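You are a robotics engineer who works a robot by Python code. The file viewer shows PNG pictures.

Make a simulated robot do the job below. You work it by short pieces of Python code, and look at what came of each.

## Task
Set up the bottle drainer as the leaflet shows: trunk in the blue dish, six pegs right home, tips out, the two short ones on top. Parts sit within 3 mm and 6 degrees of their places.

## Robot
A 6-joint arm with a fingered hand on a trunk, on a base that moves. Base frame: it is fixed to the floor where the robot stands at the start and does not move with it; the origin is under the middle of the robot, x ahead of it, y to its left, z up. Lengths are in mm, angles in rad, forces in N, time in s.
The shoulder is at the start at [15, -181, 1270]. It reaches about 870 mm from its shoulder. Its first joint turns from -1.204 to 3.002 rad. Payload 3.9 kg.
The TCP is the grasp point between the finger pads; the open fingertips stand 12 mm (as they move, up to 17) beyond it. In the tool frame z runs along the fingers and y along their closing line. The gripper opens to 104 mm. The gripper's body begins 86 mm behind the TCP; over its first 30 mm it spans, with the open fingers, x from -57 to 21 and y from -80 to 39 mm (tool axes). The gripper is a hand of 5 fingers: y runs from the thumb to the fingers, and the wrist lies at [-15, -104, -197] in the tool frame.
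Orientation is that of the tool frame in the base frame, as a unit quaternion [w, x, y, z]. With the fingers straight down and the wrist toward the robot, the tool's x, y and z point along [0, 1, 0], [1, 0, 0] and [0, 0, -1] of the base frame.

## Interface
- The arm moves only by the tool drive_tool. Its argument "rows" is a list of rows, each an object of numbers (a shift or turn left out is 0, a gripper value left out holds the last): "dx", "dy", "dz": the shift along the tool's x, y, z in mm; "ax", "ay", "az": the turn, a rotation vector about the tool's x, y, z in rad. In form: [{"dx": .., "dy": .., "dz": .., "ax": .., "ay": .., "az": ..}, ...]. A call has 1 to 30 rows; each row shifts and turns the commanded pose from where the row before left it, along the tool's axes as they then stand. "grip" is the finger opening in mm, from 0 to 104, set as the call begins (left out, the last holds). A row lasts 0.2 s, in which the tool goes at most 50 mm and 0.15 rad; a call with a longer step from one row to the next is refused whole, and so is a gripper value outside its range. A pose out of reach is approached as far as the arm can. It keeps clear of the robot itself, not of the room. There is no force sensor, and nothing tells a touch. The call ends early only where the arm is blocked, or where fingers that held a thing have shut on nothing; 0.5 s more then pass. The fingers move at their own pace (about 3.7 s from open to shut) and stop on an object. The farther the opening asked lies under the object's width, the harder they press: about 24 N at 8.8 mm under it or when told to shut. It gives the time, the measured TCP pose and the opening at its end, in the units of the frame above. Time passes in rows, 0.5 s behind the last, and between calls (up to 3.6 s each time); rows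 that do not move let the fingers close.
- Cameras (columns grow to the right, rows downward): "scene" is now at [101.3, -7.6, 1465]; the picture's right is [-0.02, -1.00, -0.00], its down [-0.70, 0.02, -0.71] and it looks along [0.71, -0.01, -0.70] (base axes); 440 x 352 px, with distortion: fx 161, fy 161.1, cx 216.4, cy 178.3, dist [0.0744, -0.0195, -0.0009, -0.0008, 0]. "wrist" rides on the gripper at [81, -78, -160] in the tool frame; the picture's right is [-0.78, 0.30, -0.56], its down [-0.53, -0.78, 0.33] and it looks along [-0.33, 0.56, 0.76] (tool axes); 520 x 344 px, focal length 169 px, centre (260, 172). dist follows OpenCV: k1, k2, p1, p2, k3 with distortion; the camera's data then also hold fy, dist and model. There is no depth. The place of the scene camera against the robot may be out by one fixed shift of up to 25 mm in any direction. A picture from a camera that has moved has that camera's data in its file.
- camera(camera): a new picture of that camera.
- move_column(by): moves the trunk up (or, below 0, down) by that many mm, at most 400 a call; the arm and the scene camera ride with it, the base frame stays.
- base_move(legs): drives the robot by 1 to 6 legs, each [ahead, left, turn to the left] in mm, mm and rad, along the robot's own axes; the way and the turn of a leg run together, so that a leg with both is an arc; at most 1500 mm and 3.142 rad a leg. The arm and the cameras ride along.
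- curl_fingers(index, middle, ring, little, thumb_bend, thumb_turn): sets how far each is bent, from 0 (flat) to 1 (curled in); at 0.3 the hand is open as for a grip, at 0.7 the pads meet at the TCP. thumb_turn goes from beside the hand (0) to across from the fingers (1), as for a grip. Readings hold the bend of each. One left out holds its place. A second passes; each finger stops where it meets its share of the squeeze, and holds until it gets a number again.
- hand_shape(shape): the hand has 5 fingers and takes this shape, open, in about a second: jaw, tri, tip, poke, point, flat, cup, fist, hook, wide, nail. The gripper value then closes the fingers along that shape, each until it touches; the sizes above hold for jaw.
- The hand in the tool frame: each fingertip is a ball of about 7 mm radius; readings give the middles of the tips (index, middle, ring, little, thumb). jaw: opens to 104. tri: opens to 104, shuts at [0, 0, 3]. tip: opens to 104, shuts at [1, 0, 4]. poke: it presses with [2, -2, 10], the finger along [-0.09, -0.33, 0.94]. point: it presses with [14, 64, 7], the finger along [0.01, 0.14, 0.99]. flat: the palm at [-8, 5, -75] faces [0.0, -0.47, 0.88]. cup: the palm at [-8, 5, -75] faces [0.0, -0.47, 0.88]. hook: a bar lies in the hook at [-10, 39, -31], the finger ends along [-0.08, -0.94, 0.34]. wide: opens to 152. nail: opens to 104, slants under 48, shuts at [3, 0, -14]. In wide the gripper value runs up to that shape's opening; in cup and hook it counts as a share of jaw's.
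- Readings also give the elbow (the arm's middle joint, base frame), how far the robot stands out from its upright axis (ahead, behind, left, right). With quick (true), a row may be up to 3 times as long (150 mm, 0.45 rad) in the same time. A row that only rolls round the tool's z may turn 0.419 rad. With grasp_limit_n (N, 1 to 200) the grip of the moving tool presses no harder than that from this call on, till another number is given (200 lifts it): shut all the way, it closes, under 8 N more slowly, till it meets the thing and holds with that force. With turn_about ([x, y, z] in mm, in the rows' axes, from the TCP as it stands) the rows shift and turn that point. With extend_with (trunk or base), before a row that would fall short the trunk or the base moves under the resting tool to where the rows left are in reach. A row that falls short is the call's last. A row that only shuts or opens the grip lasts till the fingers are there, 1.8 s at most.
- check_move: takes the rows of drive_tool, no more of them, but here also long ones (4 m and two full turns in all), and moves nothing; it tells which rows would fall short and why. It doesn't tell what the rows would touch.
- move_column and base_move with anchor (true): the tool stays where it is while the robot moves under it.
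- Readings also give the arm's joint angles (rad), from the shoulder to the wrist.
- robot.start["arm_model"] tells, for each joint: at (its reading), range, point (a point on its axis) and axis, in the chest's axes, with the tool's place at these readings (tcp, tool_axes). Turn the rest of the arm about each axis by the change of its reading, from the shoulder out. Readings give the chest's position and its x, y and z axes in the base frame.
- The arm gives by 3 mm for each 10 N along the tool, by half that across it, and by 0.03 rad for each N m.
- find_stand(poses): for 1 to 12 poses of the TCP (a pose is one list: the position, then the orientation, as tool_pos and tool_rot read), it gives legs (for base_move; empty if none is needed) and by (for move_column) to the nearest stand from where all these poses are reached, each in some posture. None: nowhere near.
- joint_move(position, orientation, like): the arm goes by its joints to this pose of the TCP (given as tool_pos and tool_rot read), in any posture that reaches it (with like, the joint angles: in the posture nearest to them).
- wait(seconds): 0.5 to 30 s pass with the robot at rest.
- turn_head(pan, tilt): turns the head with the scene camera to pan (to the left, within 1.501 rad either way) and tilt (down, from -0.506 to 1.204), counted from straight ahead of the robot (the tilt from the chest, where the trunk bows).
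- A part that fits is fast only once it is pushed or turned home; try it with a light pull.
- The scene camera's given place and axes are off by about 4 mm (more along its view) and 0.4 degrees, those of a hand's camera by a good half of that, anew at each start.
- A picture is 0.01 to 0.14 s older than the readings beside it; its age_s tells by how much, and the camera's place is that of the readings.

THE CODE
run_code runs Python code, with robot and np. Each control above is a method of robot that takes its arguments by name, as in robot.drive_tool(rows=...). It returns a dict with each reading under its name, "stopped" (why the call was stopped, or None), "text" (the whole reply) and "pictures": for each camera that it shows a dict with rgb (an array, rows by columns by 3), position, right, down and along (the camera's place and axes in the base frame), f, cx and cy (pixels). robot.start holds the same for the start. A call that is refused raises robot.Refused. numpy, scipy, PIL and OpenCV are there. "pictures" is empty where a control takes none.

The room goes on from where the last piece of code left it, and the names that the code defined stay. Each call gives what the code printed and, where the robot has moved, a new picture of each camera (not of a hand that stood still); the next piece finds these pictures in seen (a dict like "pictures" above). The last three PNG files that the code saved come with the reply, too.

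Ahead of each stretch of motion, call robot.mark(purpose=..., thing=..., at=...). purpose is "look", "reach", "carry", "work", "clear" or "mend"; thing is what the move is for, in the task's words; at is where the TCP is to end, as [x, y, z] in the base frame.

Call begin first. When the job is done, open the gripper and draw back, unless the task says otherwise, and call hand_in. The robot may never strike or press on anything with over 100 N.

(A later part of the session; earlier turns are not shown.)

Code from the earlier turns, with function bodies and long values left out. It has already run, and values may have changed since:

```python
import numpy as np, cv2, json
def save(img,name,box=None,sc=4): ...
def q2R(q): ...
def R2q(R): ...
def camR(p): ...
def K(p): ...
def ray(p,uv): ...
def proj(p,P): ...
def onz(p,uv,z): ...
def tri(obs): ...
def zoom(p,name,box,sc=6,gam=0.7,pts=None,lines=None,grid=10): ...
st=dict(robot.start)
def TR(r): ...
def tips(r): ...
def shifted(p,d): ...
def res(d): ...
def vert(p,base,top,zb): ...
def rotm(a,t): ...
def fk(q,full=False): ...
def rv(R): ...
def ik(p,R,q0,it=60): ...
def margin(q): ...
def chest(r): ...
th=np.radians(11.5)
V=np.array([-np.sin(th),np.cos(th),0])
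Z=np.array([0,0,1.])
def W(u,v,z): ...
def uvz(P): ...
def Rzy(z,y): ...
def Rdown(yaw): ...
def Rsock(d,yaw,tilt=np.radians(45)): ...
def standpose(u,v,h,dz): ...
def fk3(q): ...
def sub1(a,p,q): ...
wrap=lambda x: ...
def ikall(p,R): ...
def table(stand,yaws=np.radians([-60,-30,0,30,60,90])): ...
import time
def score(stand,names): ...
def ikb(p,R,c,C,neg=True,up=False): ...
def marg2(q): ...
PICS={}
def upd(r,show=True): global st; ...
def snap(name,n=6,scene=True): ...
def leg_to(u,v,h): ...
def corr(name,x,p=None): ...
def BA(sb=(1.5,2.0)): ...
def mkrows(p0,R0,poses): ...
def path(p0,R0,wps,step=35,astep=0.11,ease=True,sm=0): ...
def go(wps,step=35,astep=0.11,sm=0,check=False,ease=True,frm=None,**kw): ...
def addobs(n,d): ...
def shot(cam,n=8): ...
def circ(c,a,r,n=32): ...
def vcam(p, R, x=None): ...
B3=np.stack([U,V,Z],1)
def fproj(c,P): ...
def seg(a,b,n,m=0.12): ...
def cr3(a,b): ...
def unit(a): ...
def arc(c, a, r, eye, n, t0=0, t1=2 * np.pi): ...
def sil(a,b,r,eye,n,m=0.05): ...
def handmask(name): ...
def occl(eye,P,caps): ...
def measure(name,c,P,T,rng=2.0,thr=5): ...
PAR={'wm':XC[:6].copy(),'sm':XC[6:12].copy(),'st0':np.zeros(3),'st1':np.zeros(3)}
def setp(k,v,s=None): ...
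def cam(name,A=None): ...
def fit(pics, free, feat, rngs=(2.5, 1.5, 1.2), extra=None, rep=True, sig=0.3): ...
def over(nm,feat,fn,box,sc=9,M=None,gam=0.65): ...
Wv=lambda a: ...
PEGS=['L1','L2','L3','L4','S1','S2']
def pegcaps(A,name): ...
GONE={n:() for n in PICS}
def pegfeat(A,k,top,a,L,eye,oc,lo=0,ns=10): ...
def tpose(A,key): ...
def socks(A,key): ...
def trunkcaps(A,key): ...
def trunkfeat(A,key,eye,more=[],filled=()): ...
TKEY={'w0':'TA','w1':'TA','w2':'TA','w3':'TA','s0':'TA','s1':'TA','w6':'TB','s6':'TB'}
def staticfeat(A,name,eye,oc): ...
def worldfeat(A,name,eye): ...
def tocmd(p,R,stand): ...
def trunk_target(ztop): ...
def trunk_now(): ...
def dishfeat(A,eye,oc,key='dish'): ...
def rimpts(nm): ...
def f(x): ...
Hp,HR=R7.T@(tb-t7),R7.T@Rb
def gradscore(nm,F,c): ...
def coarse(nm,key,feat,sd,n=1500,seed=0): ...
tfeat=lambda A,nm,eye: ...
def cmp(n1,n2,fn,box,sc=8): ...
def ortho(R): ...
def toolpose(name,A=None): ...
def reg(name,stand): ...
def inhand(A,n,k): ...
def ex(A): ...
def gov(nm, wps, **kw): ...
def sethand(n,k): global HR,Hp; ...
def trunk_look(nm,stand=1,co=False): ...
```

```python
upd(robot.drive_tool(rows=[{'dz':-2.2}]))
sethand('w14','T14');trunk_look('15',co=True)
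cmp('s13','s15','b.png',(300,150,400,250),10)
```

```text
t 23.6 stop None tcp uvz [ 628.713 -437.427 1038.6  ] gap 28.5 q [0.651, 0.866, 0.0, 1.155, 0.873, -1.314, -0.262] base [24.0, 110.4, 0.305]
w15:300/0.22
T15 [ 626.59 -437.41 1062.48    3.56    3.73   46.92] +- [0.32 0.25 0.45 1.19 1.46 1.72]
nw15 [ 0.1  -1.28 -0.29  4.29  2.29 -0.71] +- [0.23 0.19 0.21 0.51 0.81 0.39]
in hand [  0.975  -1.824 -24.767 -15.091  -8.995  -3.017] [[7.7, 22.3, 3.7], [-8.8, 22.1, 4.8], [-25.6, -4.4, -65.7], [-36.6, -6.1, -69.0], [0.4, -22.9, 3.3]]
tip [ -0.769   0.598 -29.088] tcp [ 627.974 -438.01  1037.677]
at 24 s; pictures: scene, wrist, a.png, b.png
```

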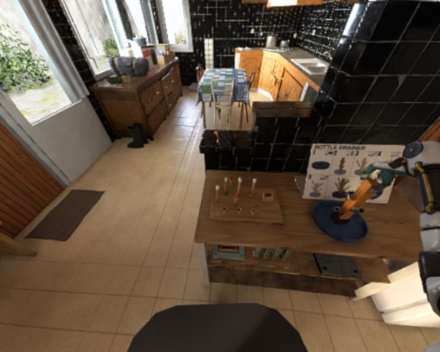

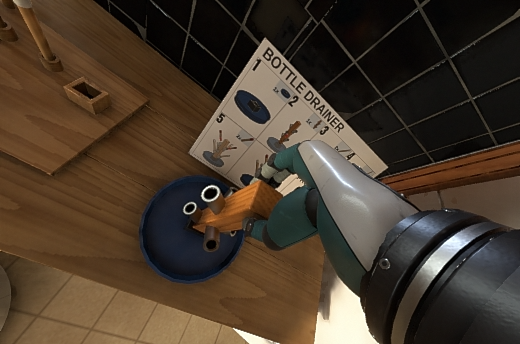

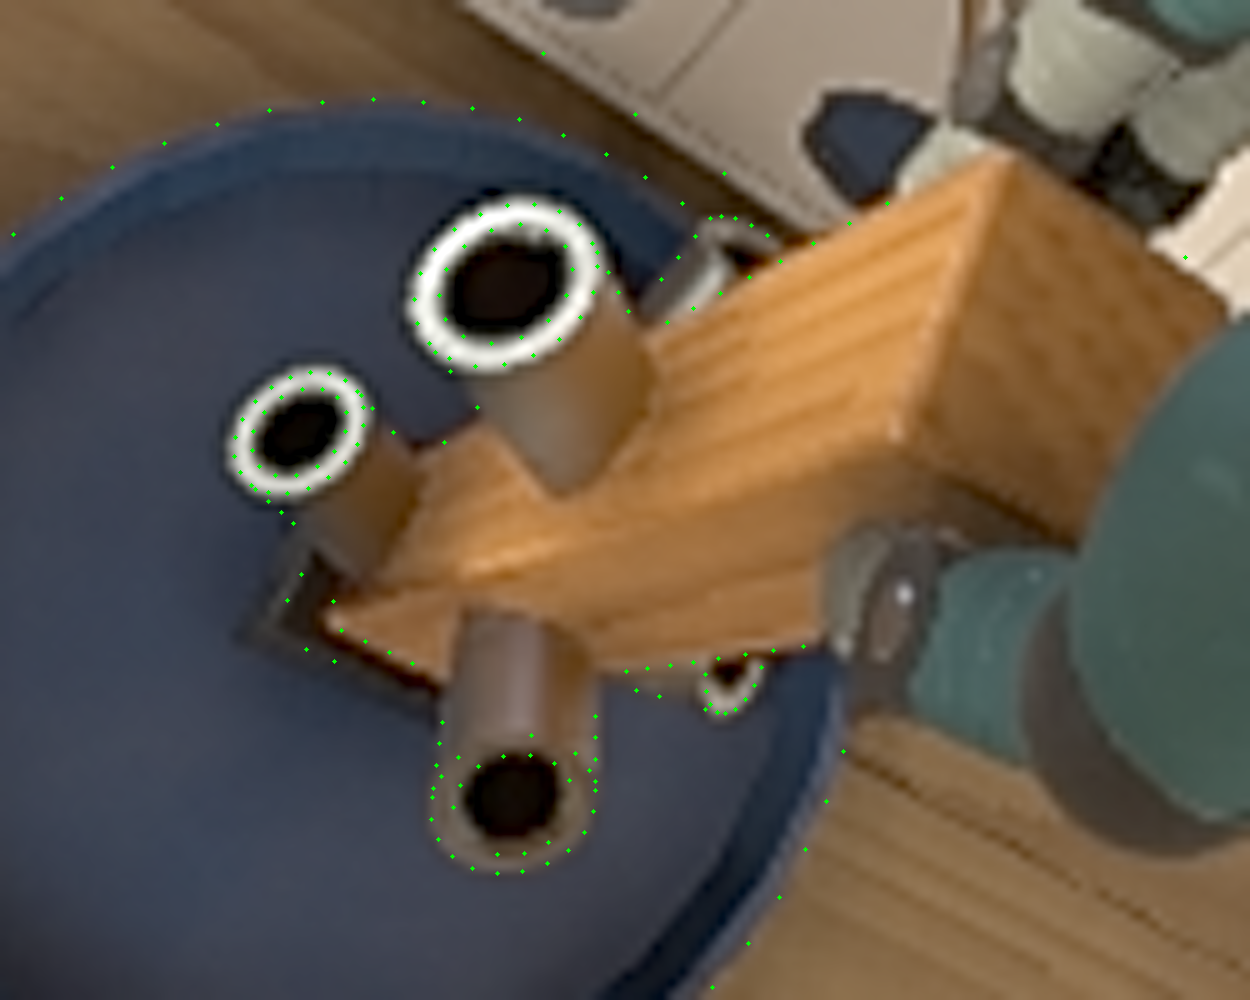

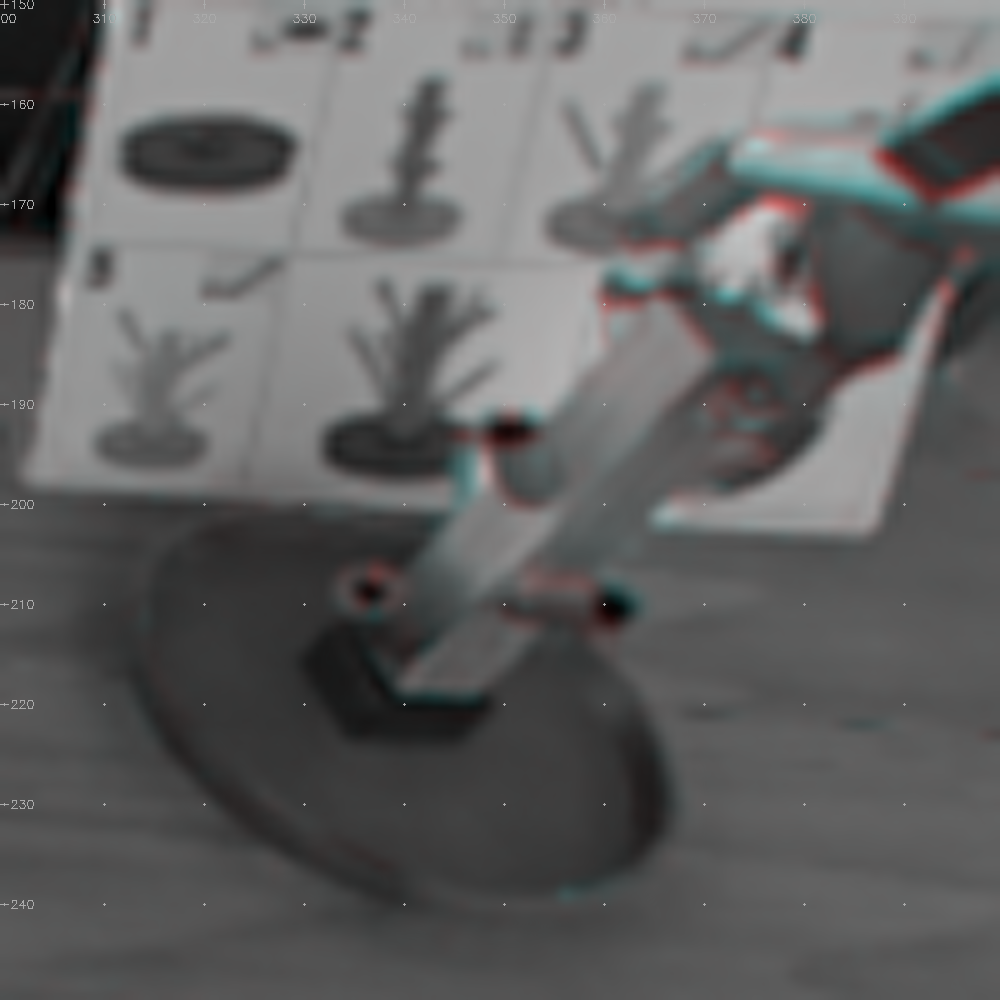

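```python
for n in ['w2','w3','w4','w5','w6','w7','w8','w9','w10','w11','w12','w13','w14','w15']: print(n,uvz(toolpose(n)[0]),uvz(PICS[n]['rd']['tool_pos']),PICS[n]['rd']['chest position'])
upd(robot.drive_tool(rows=[{'dz':-1.5},{'dz':-1.5}]))
sethand('w15','T15');trunk_look('16',co=True)
cmp('s13','s16','b.png',(300,150,400,250),10)
```

```text
w2 [ 734.439 -115.495 1089.077] [ 734.075 -115.673 1089.3  ] [0.4, 101.1, 1321.9]
w3 [ 730.763 -120.803 1030.245] [ 730.311 -121.132 1029.9  ] [0.3, 101.0, 1321.9]
w4 [ 730.178 -120.464 1029.574] [ 730.469 -120.858 1029.9  ] [0.4, 101.1, 1321.9]
w5 [ 731.638 -120.49  1085.728] [ 731.295 -120.312 1085.6  ] [0.3, 100.7, 1321.0]
w6 [ 660.105 -339.245 1093.331] [ 661.459 -338.673 1093.6  ] [0.1, 98.1, 1321.8]
w7 [ 626.743 -436.405 1075.511] [ 627.698 -435.894 1076.   ] [-0.2, 98.5, 1320.9]
w8 [ 628.331 -436.814 1070.099] [ 627.869 -437.561 1069.4  ] [-0.3, 98.3, 1320.8]
w9 [ 627.771 -437.88  1067.536] [ 627.203 -437.324 1066.4  ] [-0.2, 98.3, 1320.8]
w10 [ 626.611 -437.113 1060.831] [ 627.147 -436.598 1060.7  ] [-0.3, 98.3, 1320.8]
w11 [ 626.988 -438.044 1034.676] [ 627.083 -437.912 1037.   ] [-2.3, 97.3, 1322.6]
w12 [ 627.122 -437.892 1034.355] [ 627.181 -437.931 1036.6  ] [-2.0, 98.4, 1320.9]
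w13 [ 627.389 -438.278 1034.671] [ 627.495 -437.893 1037.   ] [-1.5, 96.6, 1322.0]
w14 [ 627.568 -437.747 1035.757] [ 628.341 -437.249 1036.3  ] [-0.6, 96.4, 1321.6]
w15 [ 627.974 -438.01  1037.677] [ 628.713 -437.427 1038.6  ] [-0.6, 96.4, 1321.6]
t 24.3 stop None tcp uvz [ 626.673 -437.42  1043.5  ] gap 28.5 q [0.651, 0.873, 0.0, 1.164, 0.876, -1.321, -0.257] base [24.1, 110.4, 0.305]
w16:306/0.20
T16 [ 625.78 -437.11 1066.41    1.89    0.72   41.26] +- [0.33 0.26 0.46 1.19 1.42 1.7 ]
nw16 [-0.05 -0.01 -1.05  4.4   2.17  0.62] +- [0.23 0.21 0.2  0.52 0.78 0.41]
in hand [  0.979  -1.944 -24.655 -18.107 -10.648   2.94 ] [[7.7, 22.3, 3.7], [-9.4, 22.3, 2.5], [-25.6, -4.4, -65.7], [-36.6, -6.1, -69.0], [0.4, -22.9, 3.3]]
tip [ -0.792   0.481 -25.167] tcp [ 627.287 -437.716 1041.71 ]
at 24 s; pictures: scene, wrist, a.png, b.png
```

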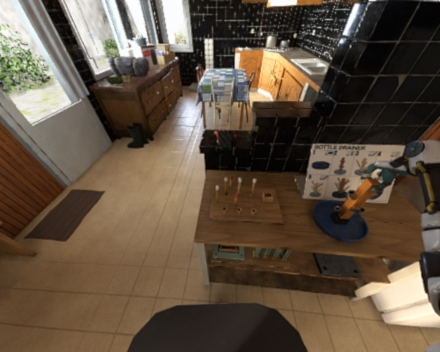

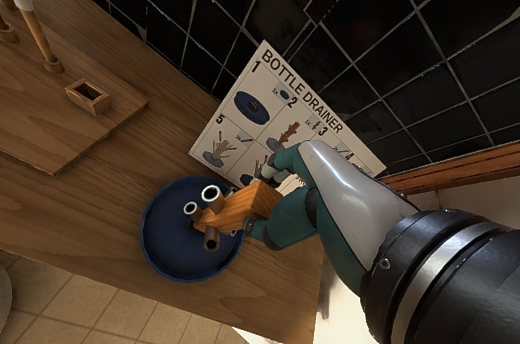

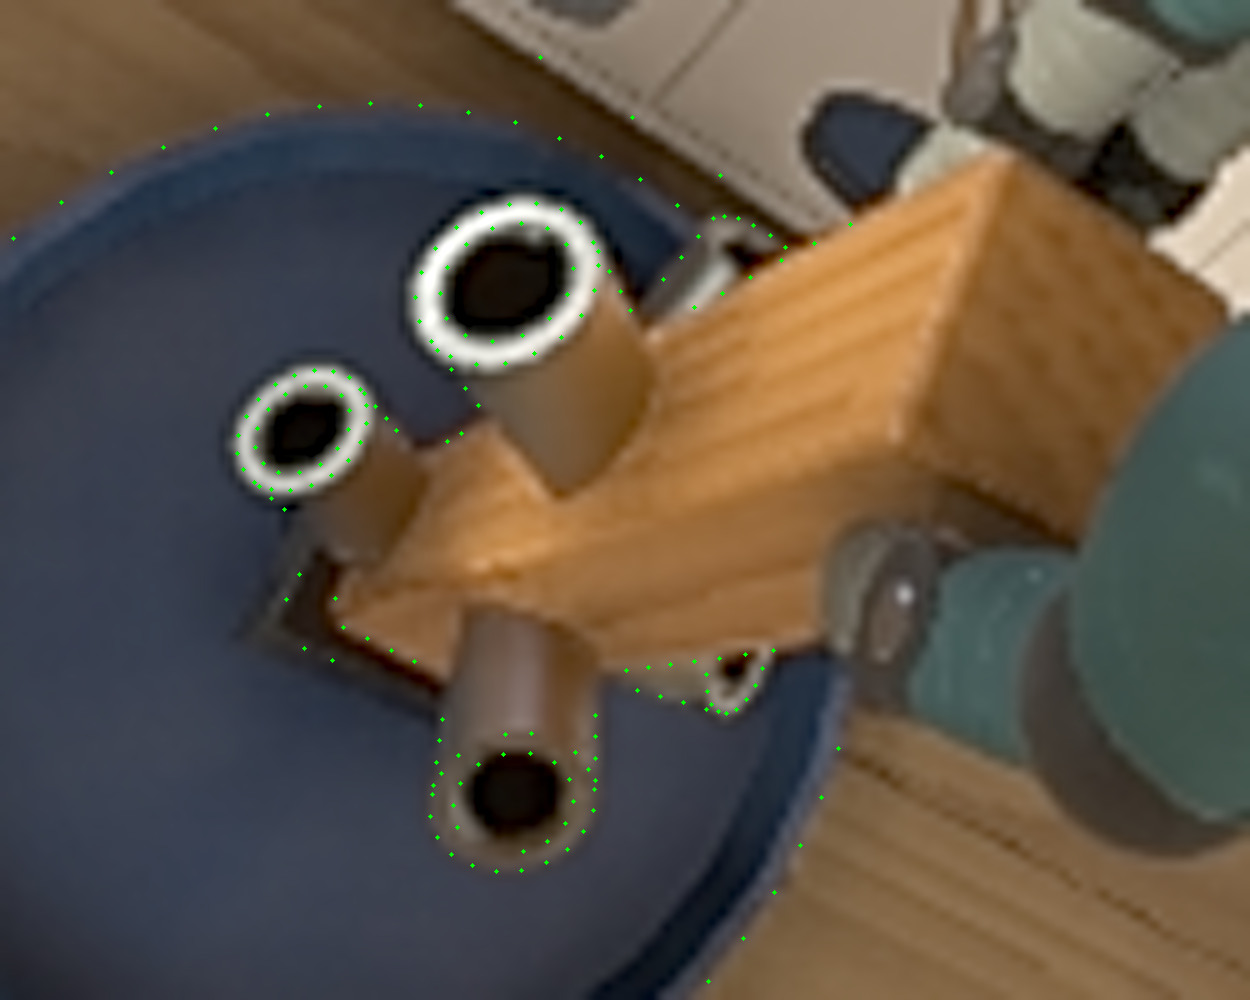

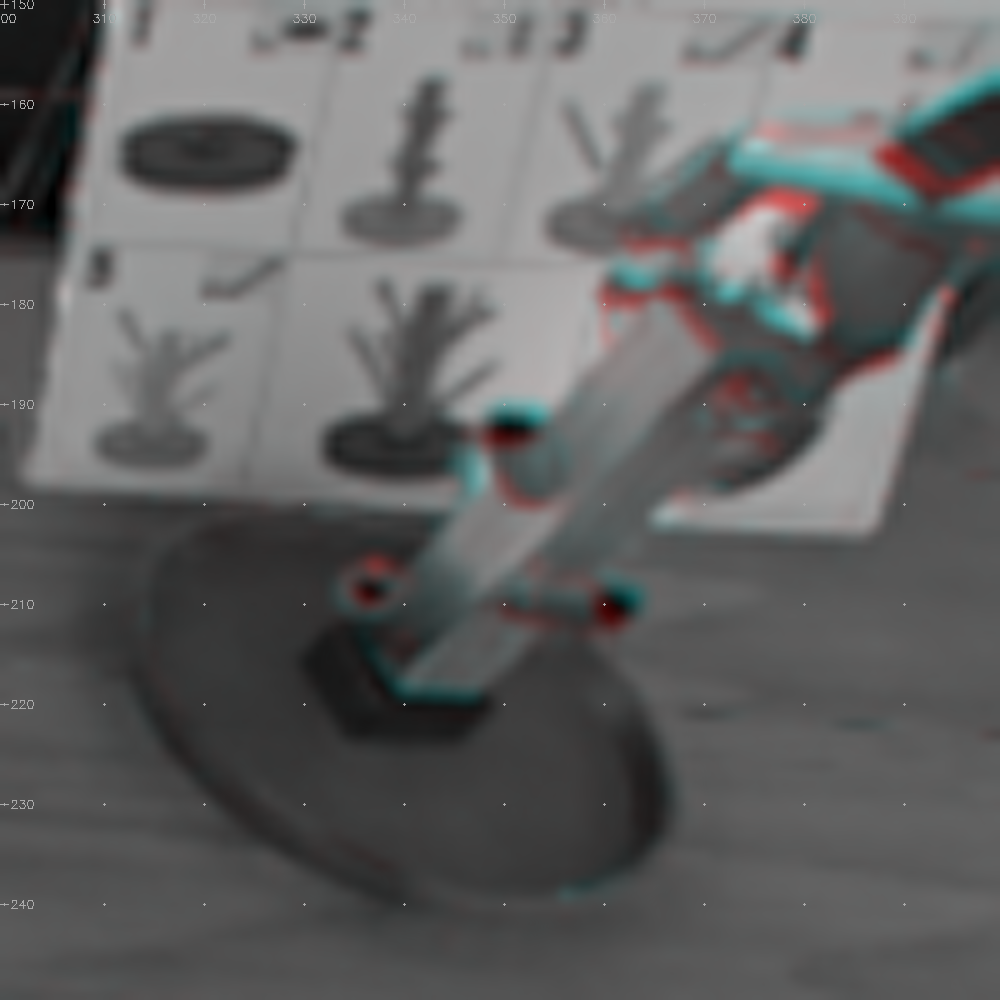

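```python
t,R=toolpose('w16');tg=t+Wv([0,0,27])
robot.mark(purpose='mend',thing='trunk',at=[float(x) for x in tg])
gov('w16',[(tg,R)],step=10)
sethand('w16','T16');trunk_look('17',co=True)
```

```text
t 26.0 stop None tcp uvz [ 625.808 -438.162 1069.3  ] gap 28.5 q [0.688, 0.887, 0.0, 1.192, 0.874, -1.377, -0.237] base [24.1, 110.4, 0.305]
w17:329/0.17
T17 [ 625.56 -436.4  1094.18   -7.17   -1.09   37.57] +- [0.33 0.28 0.45 1.24 1.4  1.67]
nw17 [ 0.63  0.48  0.73  2.75 -0.03 -0.49] +- [0.23 0.22 0.2  0.52 0.73 0.38]
in hand [  1.22   -1.82  -24.504 -18.262 -16.695   6.565] [[7.7, 22.3, 3.7], [-9.4, 22.3, 2.5], [-25.6, -4.4, -65.7], [-36.6, -6.1, -69.0], [0.4, -22.9, 3.3]]
tip [-0.495 -1.135  2.616] tcp [ 626.999 -437.325 1069.642]
at 26 s; pictures: scene, wrist, a.png
```

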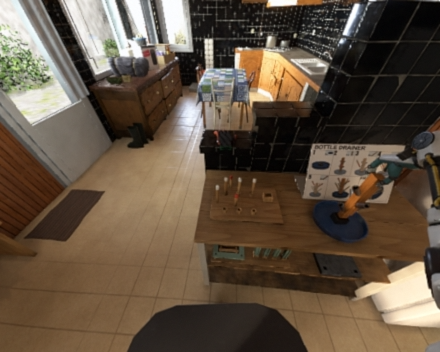

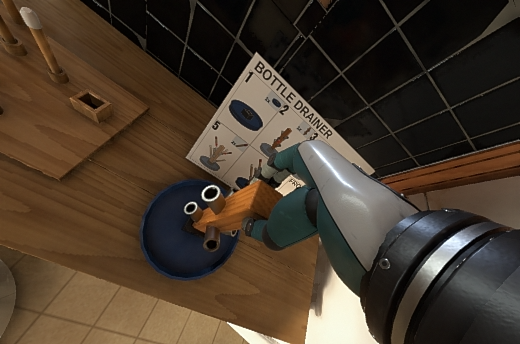

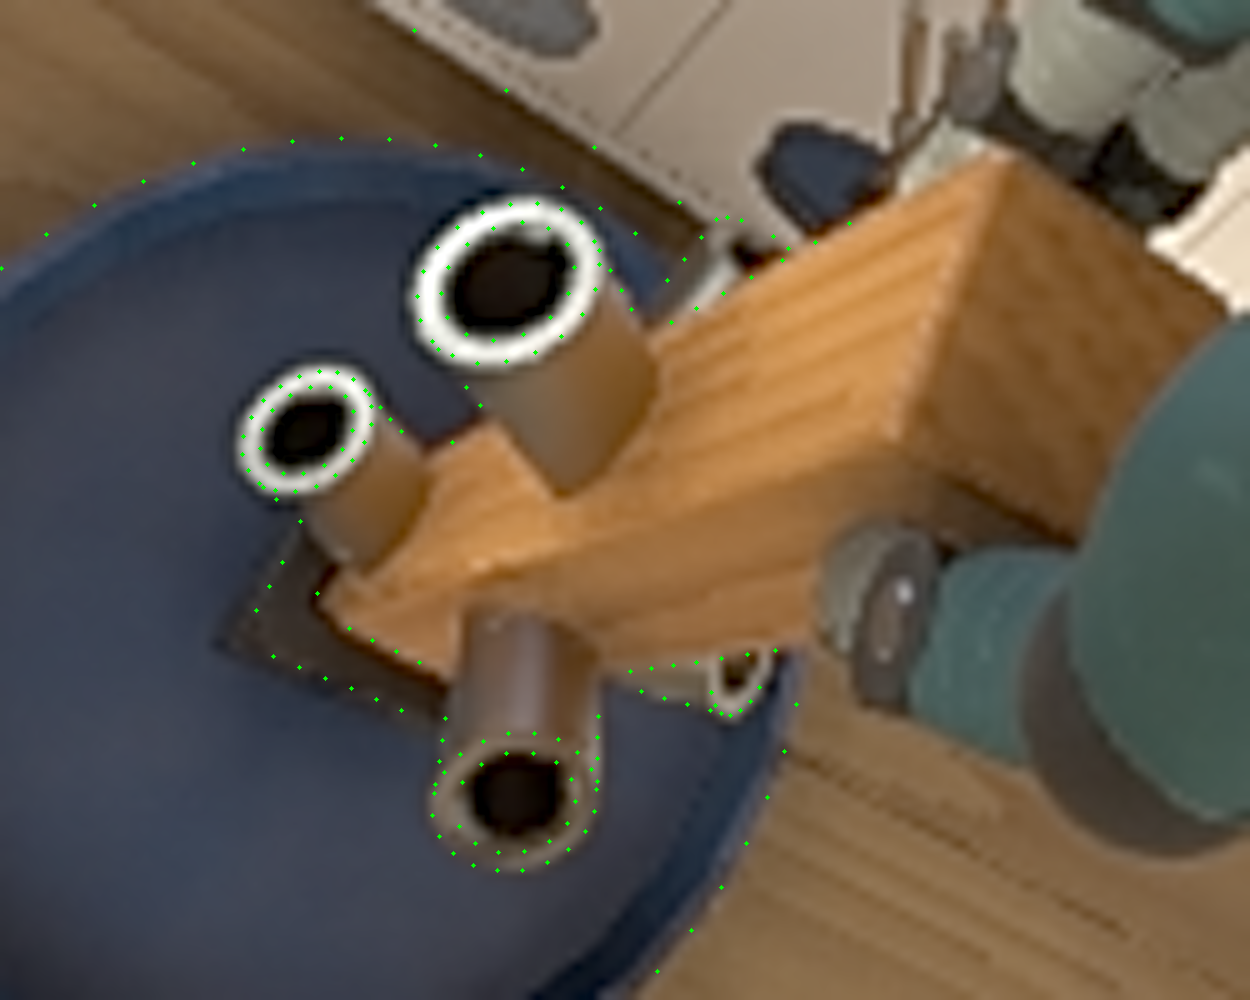

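```python
sethand('w17','T17')
def trunk_target(ztop):
    Rw=B3@rotm(Z,0.055);R=Rw@HR.T;return Wv([625.8,-436.8,ztop])-R@Hp,R
gov('w17',[trunk_target(1092.5),trunk_target(1080)],step=3,astep=0.008,ease=False)
trunk_look('18',co=True)
if PAR['T18'][2]<1082.5:
    sethand('w18','T18');tg=trunk_target(1060.2-13);print(uvz(tg[0]))
    robot.mark(purpose='work',thing='trunk',at=[float(x) for x in tg[0]])
    gov('w18',[tg],step=5)
    trunk_look('19',co=True)
```

```text
t 27.7 stop None tcp uvz [ 627.127 -436.696 1054.6  ] gap 28.5 q [0.679, 0.878, 0.0, 1.162, 0.883, -1.354, -0.272] base [24.1, 110.4, 0.305]
w18:327/0.17
T18 [ 625.65 -436.89 1080.3     0.08   -0.03   56.65] +- [0.32 0.26 0.44 1.21 1.4  1.67]
nw18 [-0.48  0.19  0.07  0.3   2.23 -1.79] +- [0.22 0.2  0.2  0.5  0.76 0.35]
in hand [  1.217  -2.048 -24.962 -22.449 -14.295   5.236] [[7.7, 22.3, 3.7], [-9.4, 22.3, 2.5], [-25.6, -4.4, -65.7], [-36.6, -6.1, -69.0], [0.4, -22.9, 3.3]]
tip [ -0.719   0.238 -11.277] tcp [ 627.186 -437.657 1055.281]
[ 627.337 -437.567 1022.183]
t 29.6 stop None tcp uvz [ 627.122 -438.225 1034.6  ] gap 28.1 q [0.658, 0.86, 0.0, 1.122, 0.88, -1.295, -0.3] base [24.0, 110.4, 0.305]
w19:301/0.21
T19 [ 625.43 -437.34 1059.62    2.16   -1.47   52.28] +- [0.33 0.25 0.44 1.2  1.45 1.69]
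nw19 [-0.12 -0.   -0.48  5.07  2.14  0.69] +- [0.24 0.2  0.22 0.52 0.84 0.4 ]
in hand [  1.671  -1.902 -25.598 -13.054  -8.914   7.406] [[8.1, 21.8, 4.7], [-8.0, 22.1, 2.3], [-25.6, -4.4, -65.7], [-36.6, -6.1, -69.0], [0.4, -22.9, 3.3]]
tip [ -0.579   0.342 -31.957] tcp [ 627.118 -438.626 1033.982]
at 30 s; pictures: scene, wrist, a.png
```

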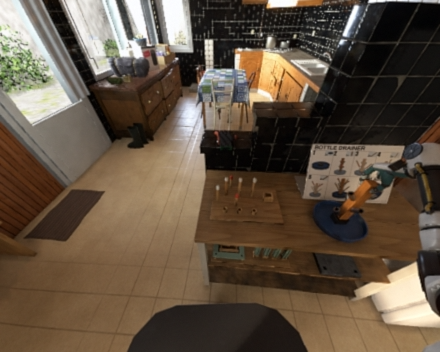

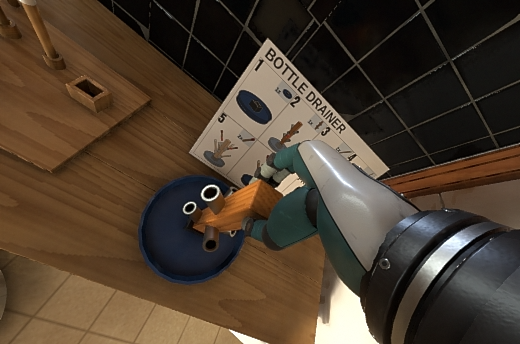

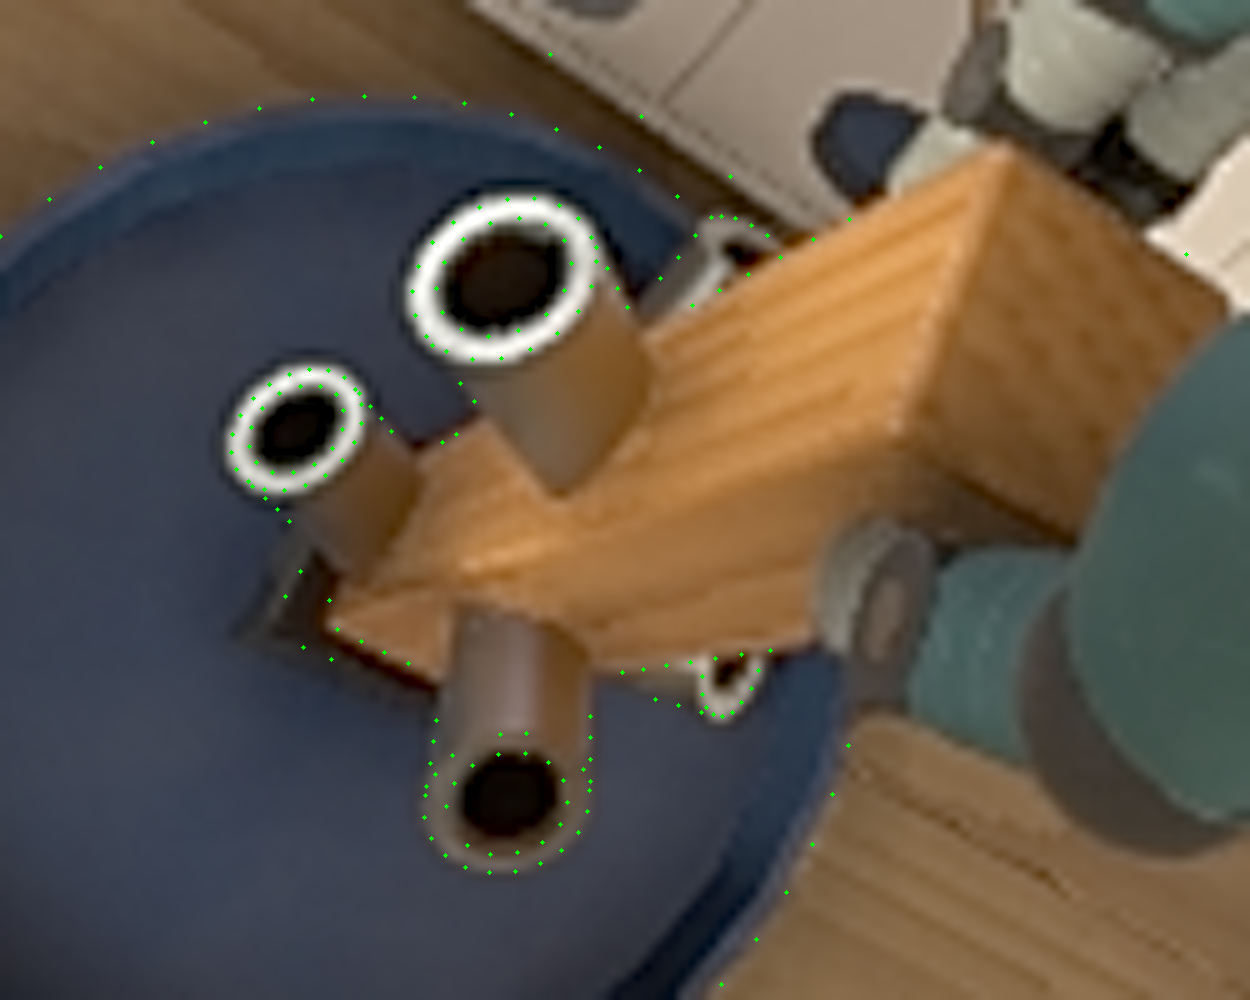

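```python
upd(robot.drive_tool(rows=[{'dz':-4},{'dz':-5},{'dz':-4},{'dz':-2},{}]))
sethand('w19','T19');trunk_look('20',co=True)
cmp('s19','s20','b.png',(300,150,400,250),10)
```

```text
t 31.2 stop None tcp uvz [ 628.082 -438.523 1036.5  ] gap 27.8 q [0.66, 0.864, 0.0, 1.14, 0.88, -1.318, -0.288] base [24.1, 110.4, 0.305]
w20:302/0.18
T20 [ 626.37 -437.11 1061.39    2.57    2.72   90.55] +- [0.32 0.25 0.48 1.18 1.4  1.62]
nw20 [-0.13 -0.4  -0.95  3.6   2.27  1.04] +- [0.23 0.2  0.2  0.51 0.8  0.39]
in hand [  1.481  -2.198 -24.938 -19.373 -13.08  -28.983] [[8.5, 21.1, 3.4], [-7.9, 22.4, 4.0], [-25.6, -4.4, -65.7], [-36.6, -6.1, -69.0], [-1.5, -23.3, 2.6]]
tip [ -0.732   0.638 -30.184] tcp [ 628.078 -438.098 1036.389]
at 31 s; pictures: scene, wrist, a.png, b.png
```

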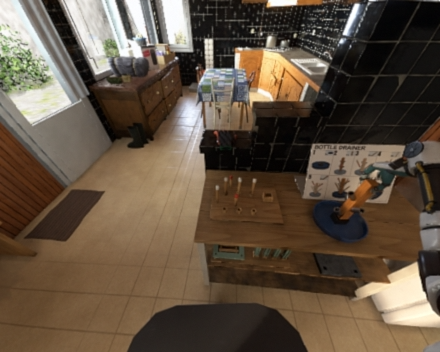

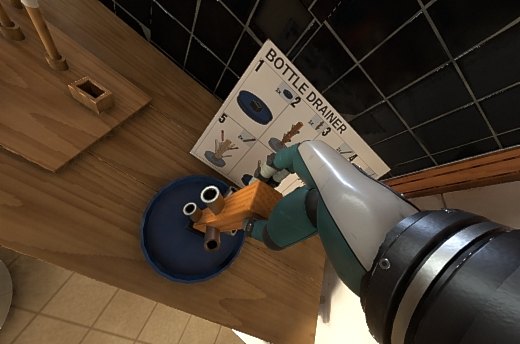

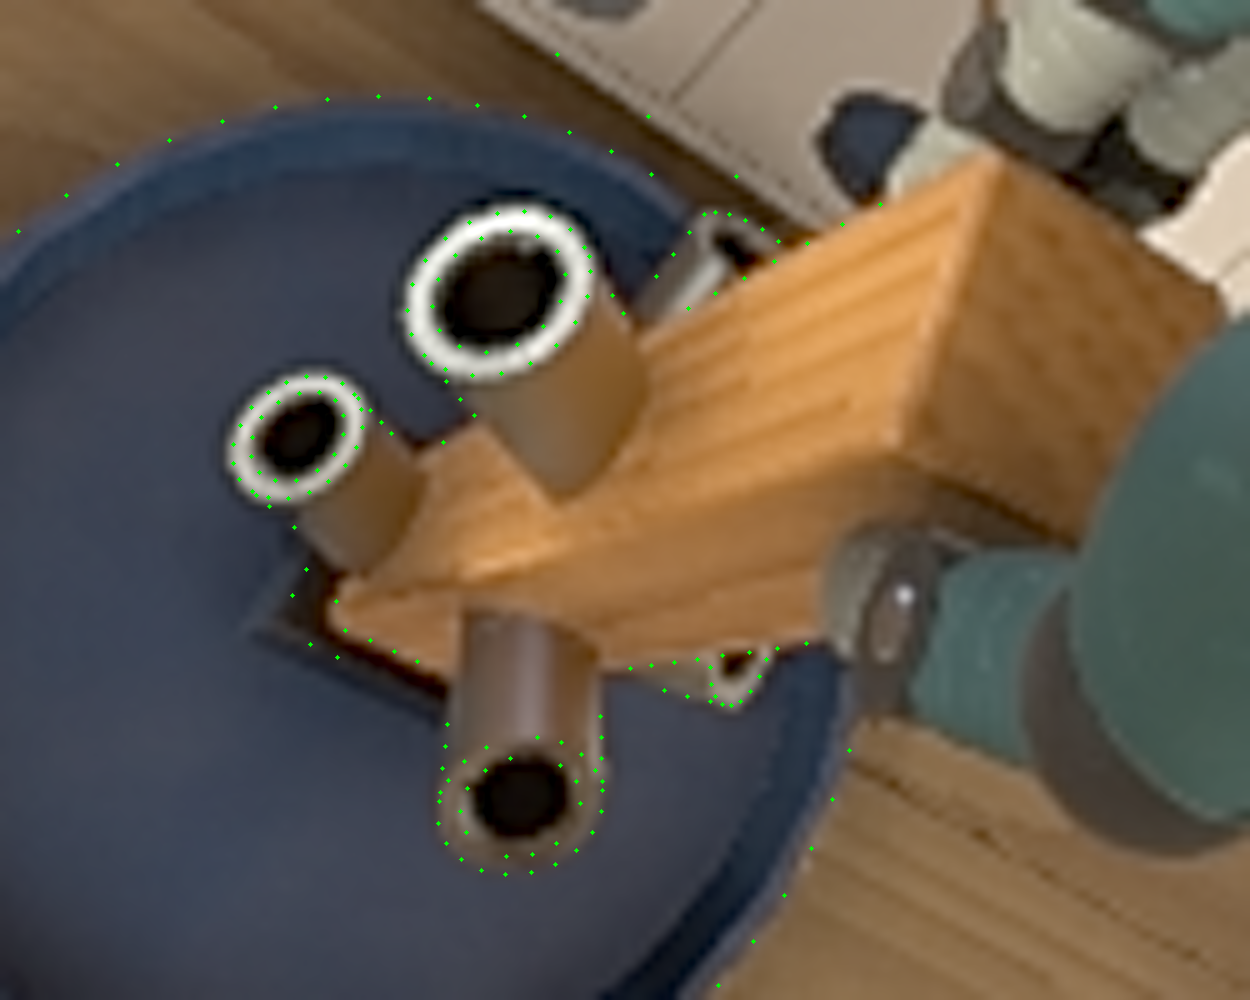

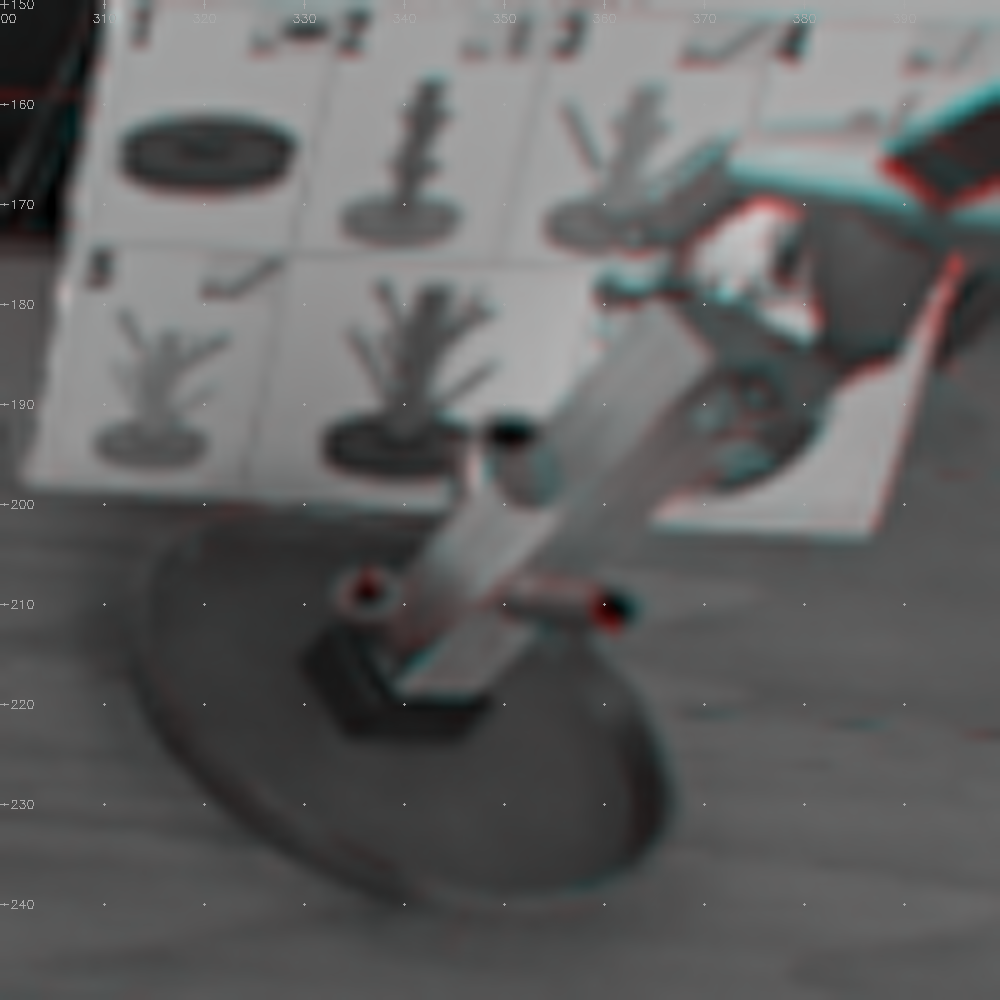

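```python
upd(robot.drive_tool(rows=[{'dz':4,'az':0.008},{'dz':4,'az':0.008}]))
sethand('w20','T20');trunk_look('21',co=True)
setp('TF',PAR['T21'],[3,3,3,15,15,30])
SK=socks(PAR,'TF')
def Rins(a,yaw):
    ax=np.cross(Z,a);return rotm(ax,np.arcsin(np.linalg.norm(ax)))@Rdown(yaw)
def standpose(u,v,h,dz=52):
    Rz=rotm(Z,th+h); return W(u,v,0)+Rz@np.array([-26.5,-3,1270+dz]),Rz
def pegL(k): return PAR['peg'][2 if k[0]=='L' else 3]
def pickposes(k,y):
    p=Wv([PAR[k][0],PAR[k][1],PAR['board'][2]+pegL(k)-26]);return [(p,Rdown(y)),(p+Z*70,Rdown(y))]
def insposes(s,y):
    m,a=SK[s];L=92 if s[:3]=='top' else 132;R=Rins(a,y);return [(m+a*(L-26-38),R),(m+a*(L-26+30),R)]
def best(stand,fn,k,yaws):
    c,C=standpose(*stand);b=(-1,0)
    for y in yaws:
        m=1
        for p,R in fn(k,y):
            m=min(m,marg2(ikb(p,R,c,C)))
            if m<=b[0]: break
        if m>b[0]: b=(round(float(m),2),int(round(np.degrees(y))))
    return b
YW=np.radians(np.arange(-60,121,20));t0=time.time()
GR={}
for u in (-50,0,50,100,140):
  for v in range(-300,251,50):
    for h in np.round(np.arange(-0.2,0.95,0.1),2):
        GR[(u,v,float(h))]={**{k:best((u,v,h),pickposes,k,YW[2:]) for k in PEGS},**{s:best((u,v,h),insposes,s,YW) for s in SK}}
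print(time.time()-t0);print(GR[(50,100,0.1)])
for s in SK:
    print(s,'alone',[(k,GR[k][s]) for k in sorted(GR,key=lambda k:-GR[k][s][0])[:3]])
    for p in (['S1','S2'] if s[:3]=='top' else PEGS[:4]):
        print('  ',p,[(k,GR[k][s],GR[k][p]) for k in sorted(GR,key=lambda k:-min(GR[k][s][0],GR[k][p][0]))[:3]])
```

```text
t 32.0 stop None tcp uvz [ 627.259 -438.049 1035.2  ] gap 27.8 q [0.66, 0.859, 0.0, 1.131, 0.871, -1.306, -0.281] base [24.0, 110.4, 0.305]
w21:305/0.20
T21 [ 626.37 -437.22 1059.99    2.32    1.76   84.25] +- [0.32 0.25 0.43 1.19 1.42 1.65]
nw21 [-0.81 -0.34 -0.31  5.36  3.26 -1.17] +- [0.23 0.2  0.21 0.51 0.8  0.4 ]
in hand [  1.409  -2.107 -25.006 -17.67  -13.161 -36.017] [[8.5, 21.1, 3.4], [-7.9, 22.4, 4.0], [-25.6, -4.4, -65.7], [-36.6, -6.1, -69.0], [-1.5, -23.3, 2.6]]
tip [ -0.484   0.471 -31.58 ] tcp [ 628.03  -438.169 1034.933]
135.13114881515503
{'L1': (0.2, 60), 'L2': (0.14, 20), 'L3': (0.3, 20), 'L4': (0.4, 0), 'S1': (-1, 0), 'S2': (0.38, 60), 'topL': (0.44, -40), 'topR': (-1, 0), 'midF': (-1, 0), 'midN': (0.17, 120), 'lowL': (0.59, -40), 'lowR': (-1, 0)}
topL alone [((50, 250, 0.0), (0.73, -20)), ((100, 250, -0.2), (0.73, -20)), ((50, 250, -0.1), (0.69, -20))]
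   S1 [((100, 200, 0.2), (0.37, -40), (0.39, 0)), ((140, 200, 0.1), (0.37, -40), (0.42, 20)), ((140, 250, 0.0), (0.54, -40), (0.34, 0))]
   S2 [((0, 250, 0.2), (0.65, -40), (0.62, 0)), ((0, 200, 0.2), (0.64, -20), (0.58, 20)), ((50, 250, 0.1), (0.66, -20), (0.58, 20))]
topR alone [((100, -300, 0.1), (0.77, 40)), ((0, -300, 0.2), (0.75, 20)), ((50, -300, 0.1), (0.72, 20))]
   S1 [((140, 50, 0.2), (0.26, -60), (0.31, 40)), ((140, 0, 0.2), (0.23, 0), (0.15, 20)), ((140, 50, 0.1), (0.19, -60), (0.14, 20))]
   S2 [((50, -50, 0.3), (0.36, -60), (0.31, 60)), ((100, 0, 0.2), (0.33, -40), (0.3, 80)), ((140, 50, 0.2), (0.26, -60), (0.31, 60))]
midF alone [((140, -300, 0.8), (0.23, 60)), ((100, -250, 0.8), (0.2, 40)), ((140, -250, 0.7), (0.19, 40))]
   L1 [((100, -250, 0.8), (0.2, 40), (0.28, 40)), ((140, -250, 0.7), (0.19, 40), (0.18, 60)), ((140, -300, 0.9), (0.15, 80), (0.3, 60))]
   L2 [((140, -250, 0.7), (0.19, 40), (0.24, 40)), ((140, -300, 0.9), (0.15, 80), (0.24, 40)), ((100, -150, 0.7), (0.13, 20), (0.45, 40))]
   L3 [((140, -300, 0.8), (0.23, 60), (0.46, 60)), ((100, -250, 0.8), (0.2, 40), (0.52, 40)), ((140, -250, 0.7), (0.19, 40), (0.43, 60))]
   L4 [((140, -300, 0.8), (0.23, 60), (0.51, 60)), ((100, -250, 0.8), (0.2, 40), (0.56, 60)), ((140, -250, 0.7), (0.19, 40), (0.47, 60))]
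midN alone [((0, -50, -0.2), (0.82, 60)), ((-50, -100, -0.1), (0.81, 60)), ((-50, 50, -0.2), (0.81, -20))]
   L1 [((0, 250, 0.0), (0.32, -40), (0.28, 20)), ((50, 250, -0.1), (0.33, -40), (0.22, 40)), ((0, 200, 0.0), (0.2, 0), (0.19, 20))]
   L2 [((140, 250, -0.2), (0.24, 0), (0.19, 40)), ((100, 150, 0.0), (0.15, 120), (0.22, 40)), ((140, 150, -0.1), (0.28, 80), (0.15, 60))]
   L3 [((140, 150, -0.1), (0.28, 80), (0.29, 60)), ((100, 250, -0.2), (0.42, -20), (0.24, 20)), ((140, 200, -0.2), (0.32, 20), (0.24, 40))]
   L4 [((140, 200, -0.2), (0.32, 20), (0.33, 20)), ((100, 250, -0.2), (0.42, -20), (0.29, -20)), ((140, 150, -0.2), (0.32, 40), (0.29, 40))]
lowL alone [((100, 250, -0.1), (0.82, -20)), ((50, 250, 0.1), (0.77, -20)), ((100, 250, 0.0), (0.77, 0))]
   L1 [((0, 200, 0.3), (0.63, -20), (0.55, 40)), ((0, 250, 0.3), (0.6, -40), (0.55, 40)), ((-50, 200, 0.4), (0.57, -20), (0.52, 0))]
   L2 [((50, 250, 0.2), (0.65, -40), (0.51, 0)), ((50, 150, 0.3), (0.52, -20), (0.5, 20)), ((50, 250, 0.3), (0.5, -40), (0.6, 20))]
   L3 [((50, 250, 0.2), (0.65, -40), (0.57, 0)), ((50, 200, 0.2), (0.66, -20), (0.56, 0)), ((100, 250, 0.2), (0.56, -40), (0.56, 20))]
   L4 [((100, 250, 0.0), (0.77, 0), (0.58, 0)), ((100, 250, 0.1), (0.64, -20), (0.58, 0)), ((50, 150, 0.2), (0.63, 0), (0.57, 0))]
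lowR alone [((140, -300, 0.0), (0.82, 20)), ((100, -300, 0.1), (0.79, 20)), ((140, -250, 0.0), (0.79, 20))]
   L1 [((50, -50, 0.4), (0.23, -60), (0.26, 60)), ((140, 0, 0.3), (0.17, -20), (0.18, 80)), ((100, 0, 0.4), (0.16, -60), (0.33, 80))]
   L2 [((140, 0, 0.2), (0.37, -60), (0.23, 80)), ((140, -50, 0.3), (0.21, 0), (0.24, 80)), ((100, -50, 0.3), (0.26, -60), (0.17, 40))]
   L3 [((140, 0, 0.2), (0.37, -60), (0.32, 60)), ((140, -100, 0.3), (0.27, 20), (0.29, 80)), ((140, -50, 0.2), (0.29, -60), (0.27, 80))]
   L4 [((100, -50, 0.2), (0.45, -60), (0.39, 60)), ((140, 0, 0.2), (0.37, -60), (0.4, 40)), ((140, -150, 0.3), (0.37, 40), (0.33, 80))]
at 32 s; pictures: scene, wrist, a.png
```

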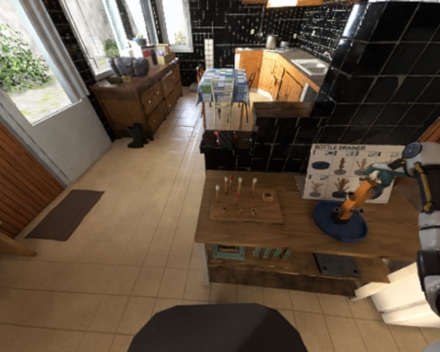

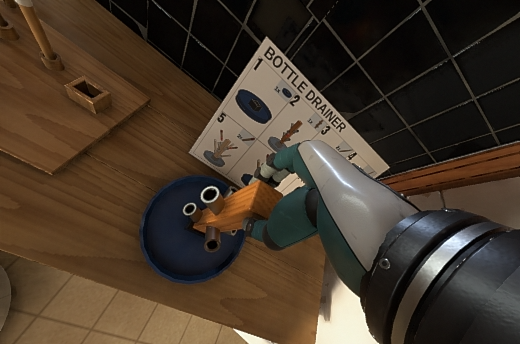

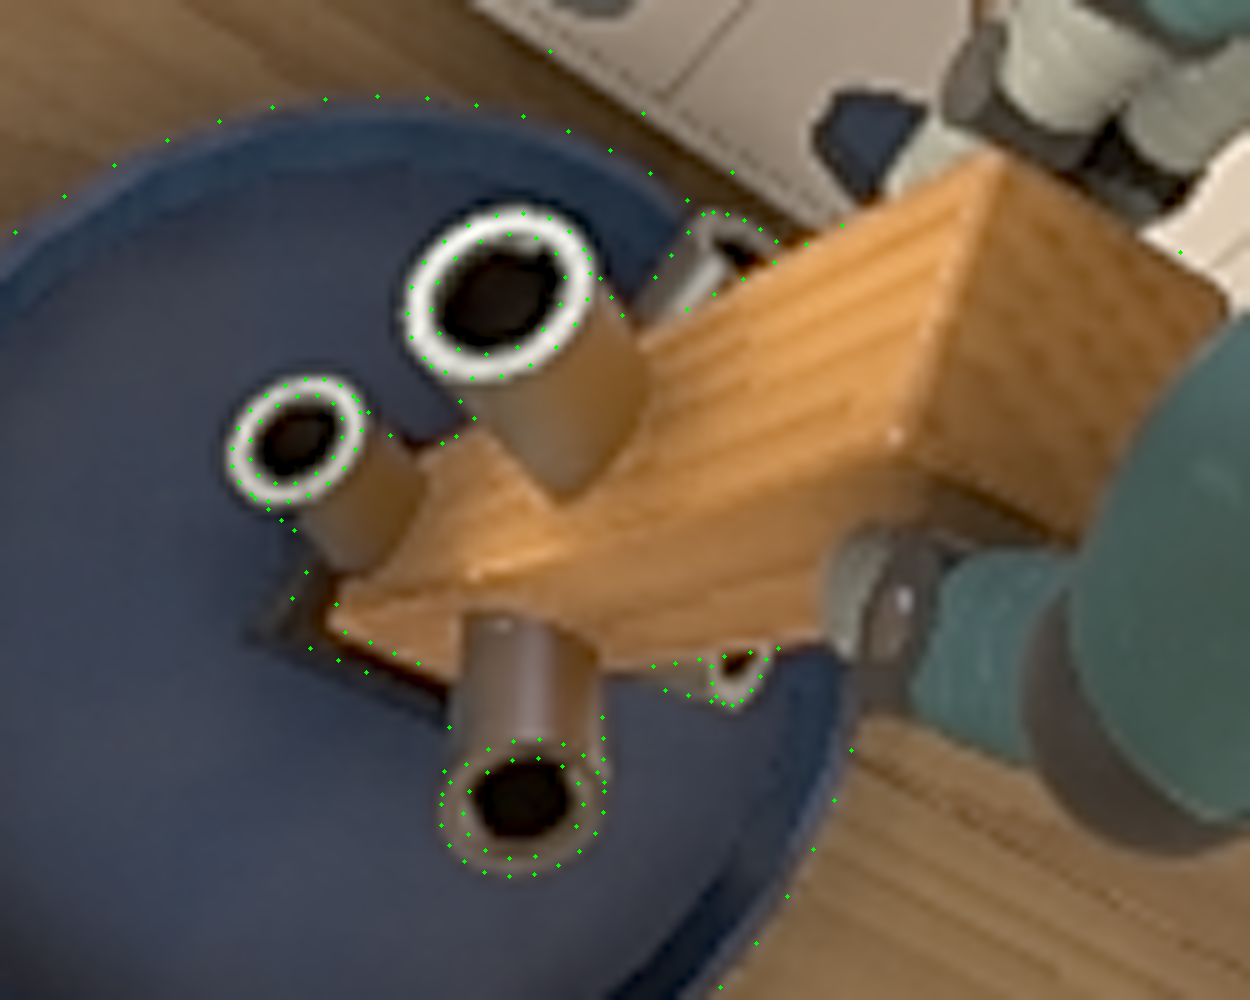

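```python
t,R=toolpose('w21');CMD=(t-Z*5.7,R)
def mv(wps,hold=0,pre=0,check=False,**kw):
    global CMD
    k={a:kw.pop(a) for a in('step','astep','ease','sm') if a in kw}
    rows=[{}]*pre+mkrows(*CMD,path(*CMD,wps,**k))+[{}]*hold
    if check: print(len(rows),robot.check_move(rows=rows)['text'].split('fingertips')[0]);return
    r=upd(robot.drive_tool(rows=rows,**kw));CMD=wps[-1]
    e=np.array(st['tool_pos'])-CMD[0];print('   rows',len(rows),'reading-cmd',uvz(e).round(1),(rv(TR(st)[1]@CMD[1].T)*1e3).round())
    if st['stopped']: raise RuntimeError('stopped')
    return r
fl=lambda p:[round(float(x),1) for x in p]
robot.mark(purpose='clear',thing='trunk',at=fl(t+Z*50))
mv([(t,R)],step=3,ease=False,hold=1,grip=46)
pk=Wv([*PAR['L4'][:2],958]);Rp=Rdown(0)
robot.mark(purpose='reach',thing='long peg',at=fl(pk-Z*57))
wp=[(t+Z*52,R),(t+Z*54+V*35,R),(pk+Z*25-V*30,Rp),(pk,Rp)]
mv(wp,sm=0.4,check=True);mv(wp,sm=0.4,hold=1)
print(st['fingertips'])
snap('22');reg('w22',1);reg('s22',1);TKEY['w22']=TKEY['s22']='TF';GONE['w22']=()
M=fit(['w22'],['nw22'],worldfeat,rngs=(2,1.2),rep=2);print(uvz(toolpose('w22')[0]))
over('w22',worldfeat,'a.png',(0,0,400,344),4,M)
```

```text
t 33.1 stop None tcp uvz [ 626.793 -436.832 1035.4  ] gap 46.3 q [0.651, 0.862, 0.0, 1.145, 0.874, -1.312, -0.271] base [24.1, 110.4, 0.305]
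   rows 3 reading-cmd [-1.2  1.3  0.5] [-3.  2.  1.]
16 every row is in reach

t 37.5 stop None tcp uvz [753.059 -32.896 960.   ] gap 46.3 q [0.845, -0.051, 0.0, 0.923, -0.124, -1.124, 0.148] base [24.1, 110.4, 0.305]
   rows 17 reading-cmd [-0.2  1.8  2. ] [3. 3. 5.]
[[8.7, 29.8, 4.5], [-9.7, 29.8, 3.9], [-25.1, -7.4, -54.4], [-36.4, -7.8, -61.6], [-0.7, -30.4, 2.7]]
w22:298/0.20
nw22 [ 0.16 -0.14 -0.01  0.42 -0.98  0.21] +- [0.08 0.07 0.13 0.51 0.52 0.35]
[752.605 -34.068 959.872]
at 38 s; pictures: scene, wrist, a.png
```

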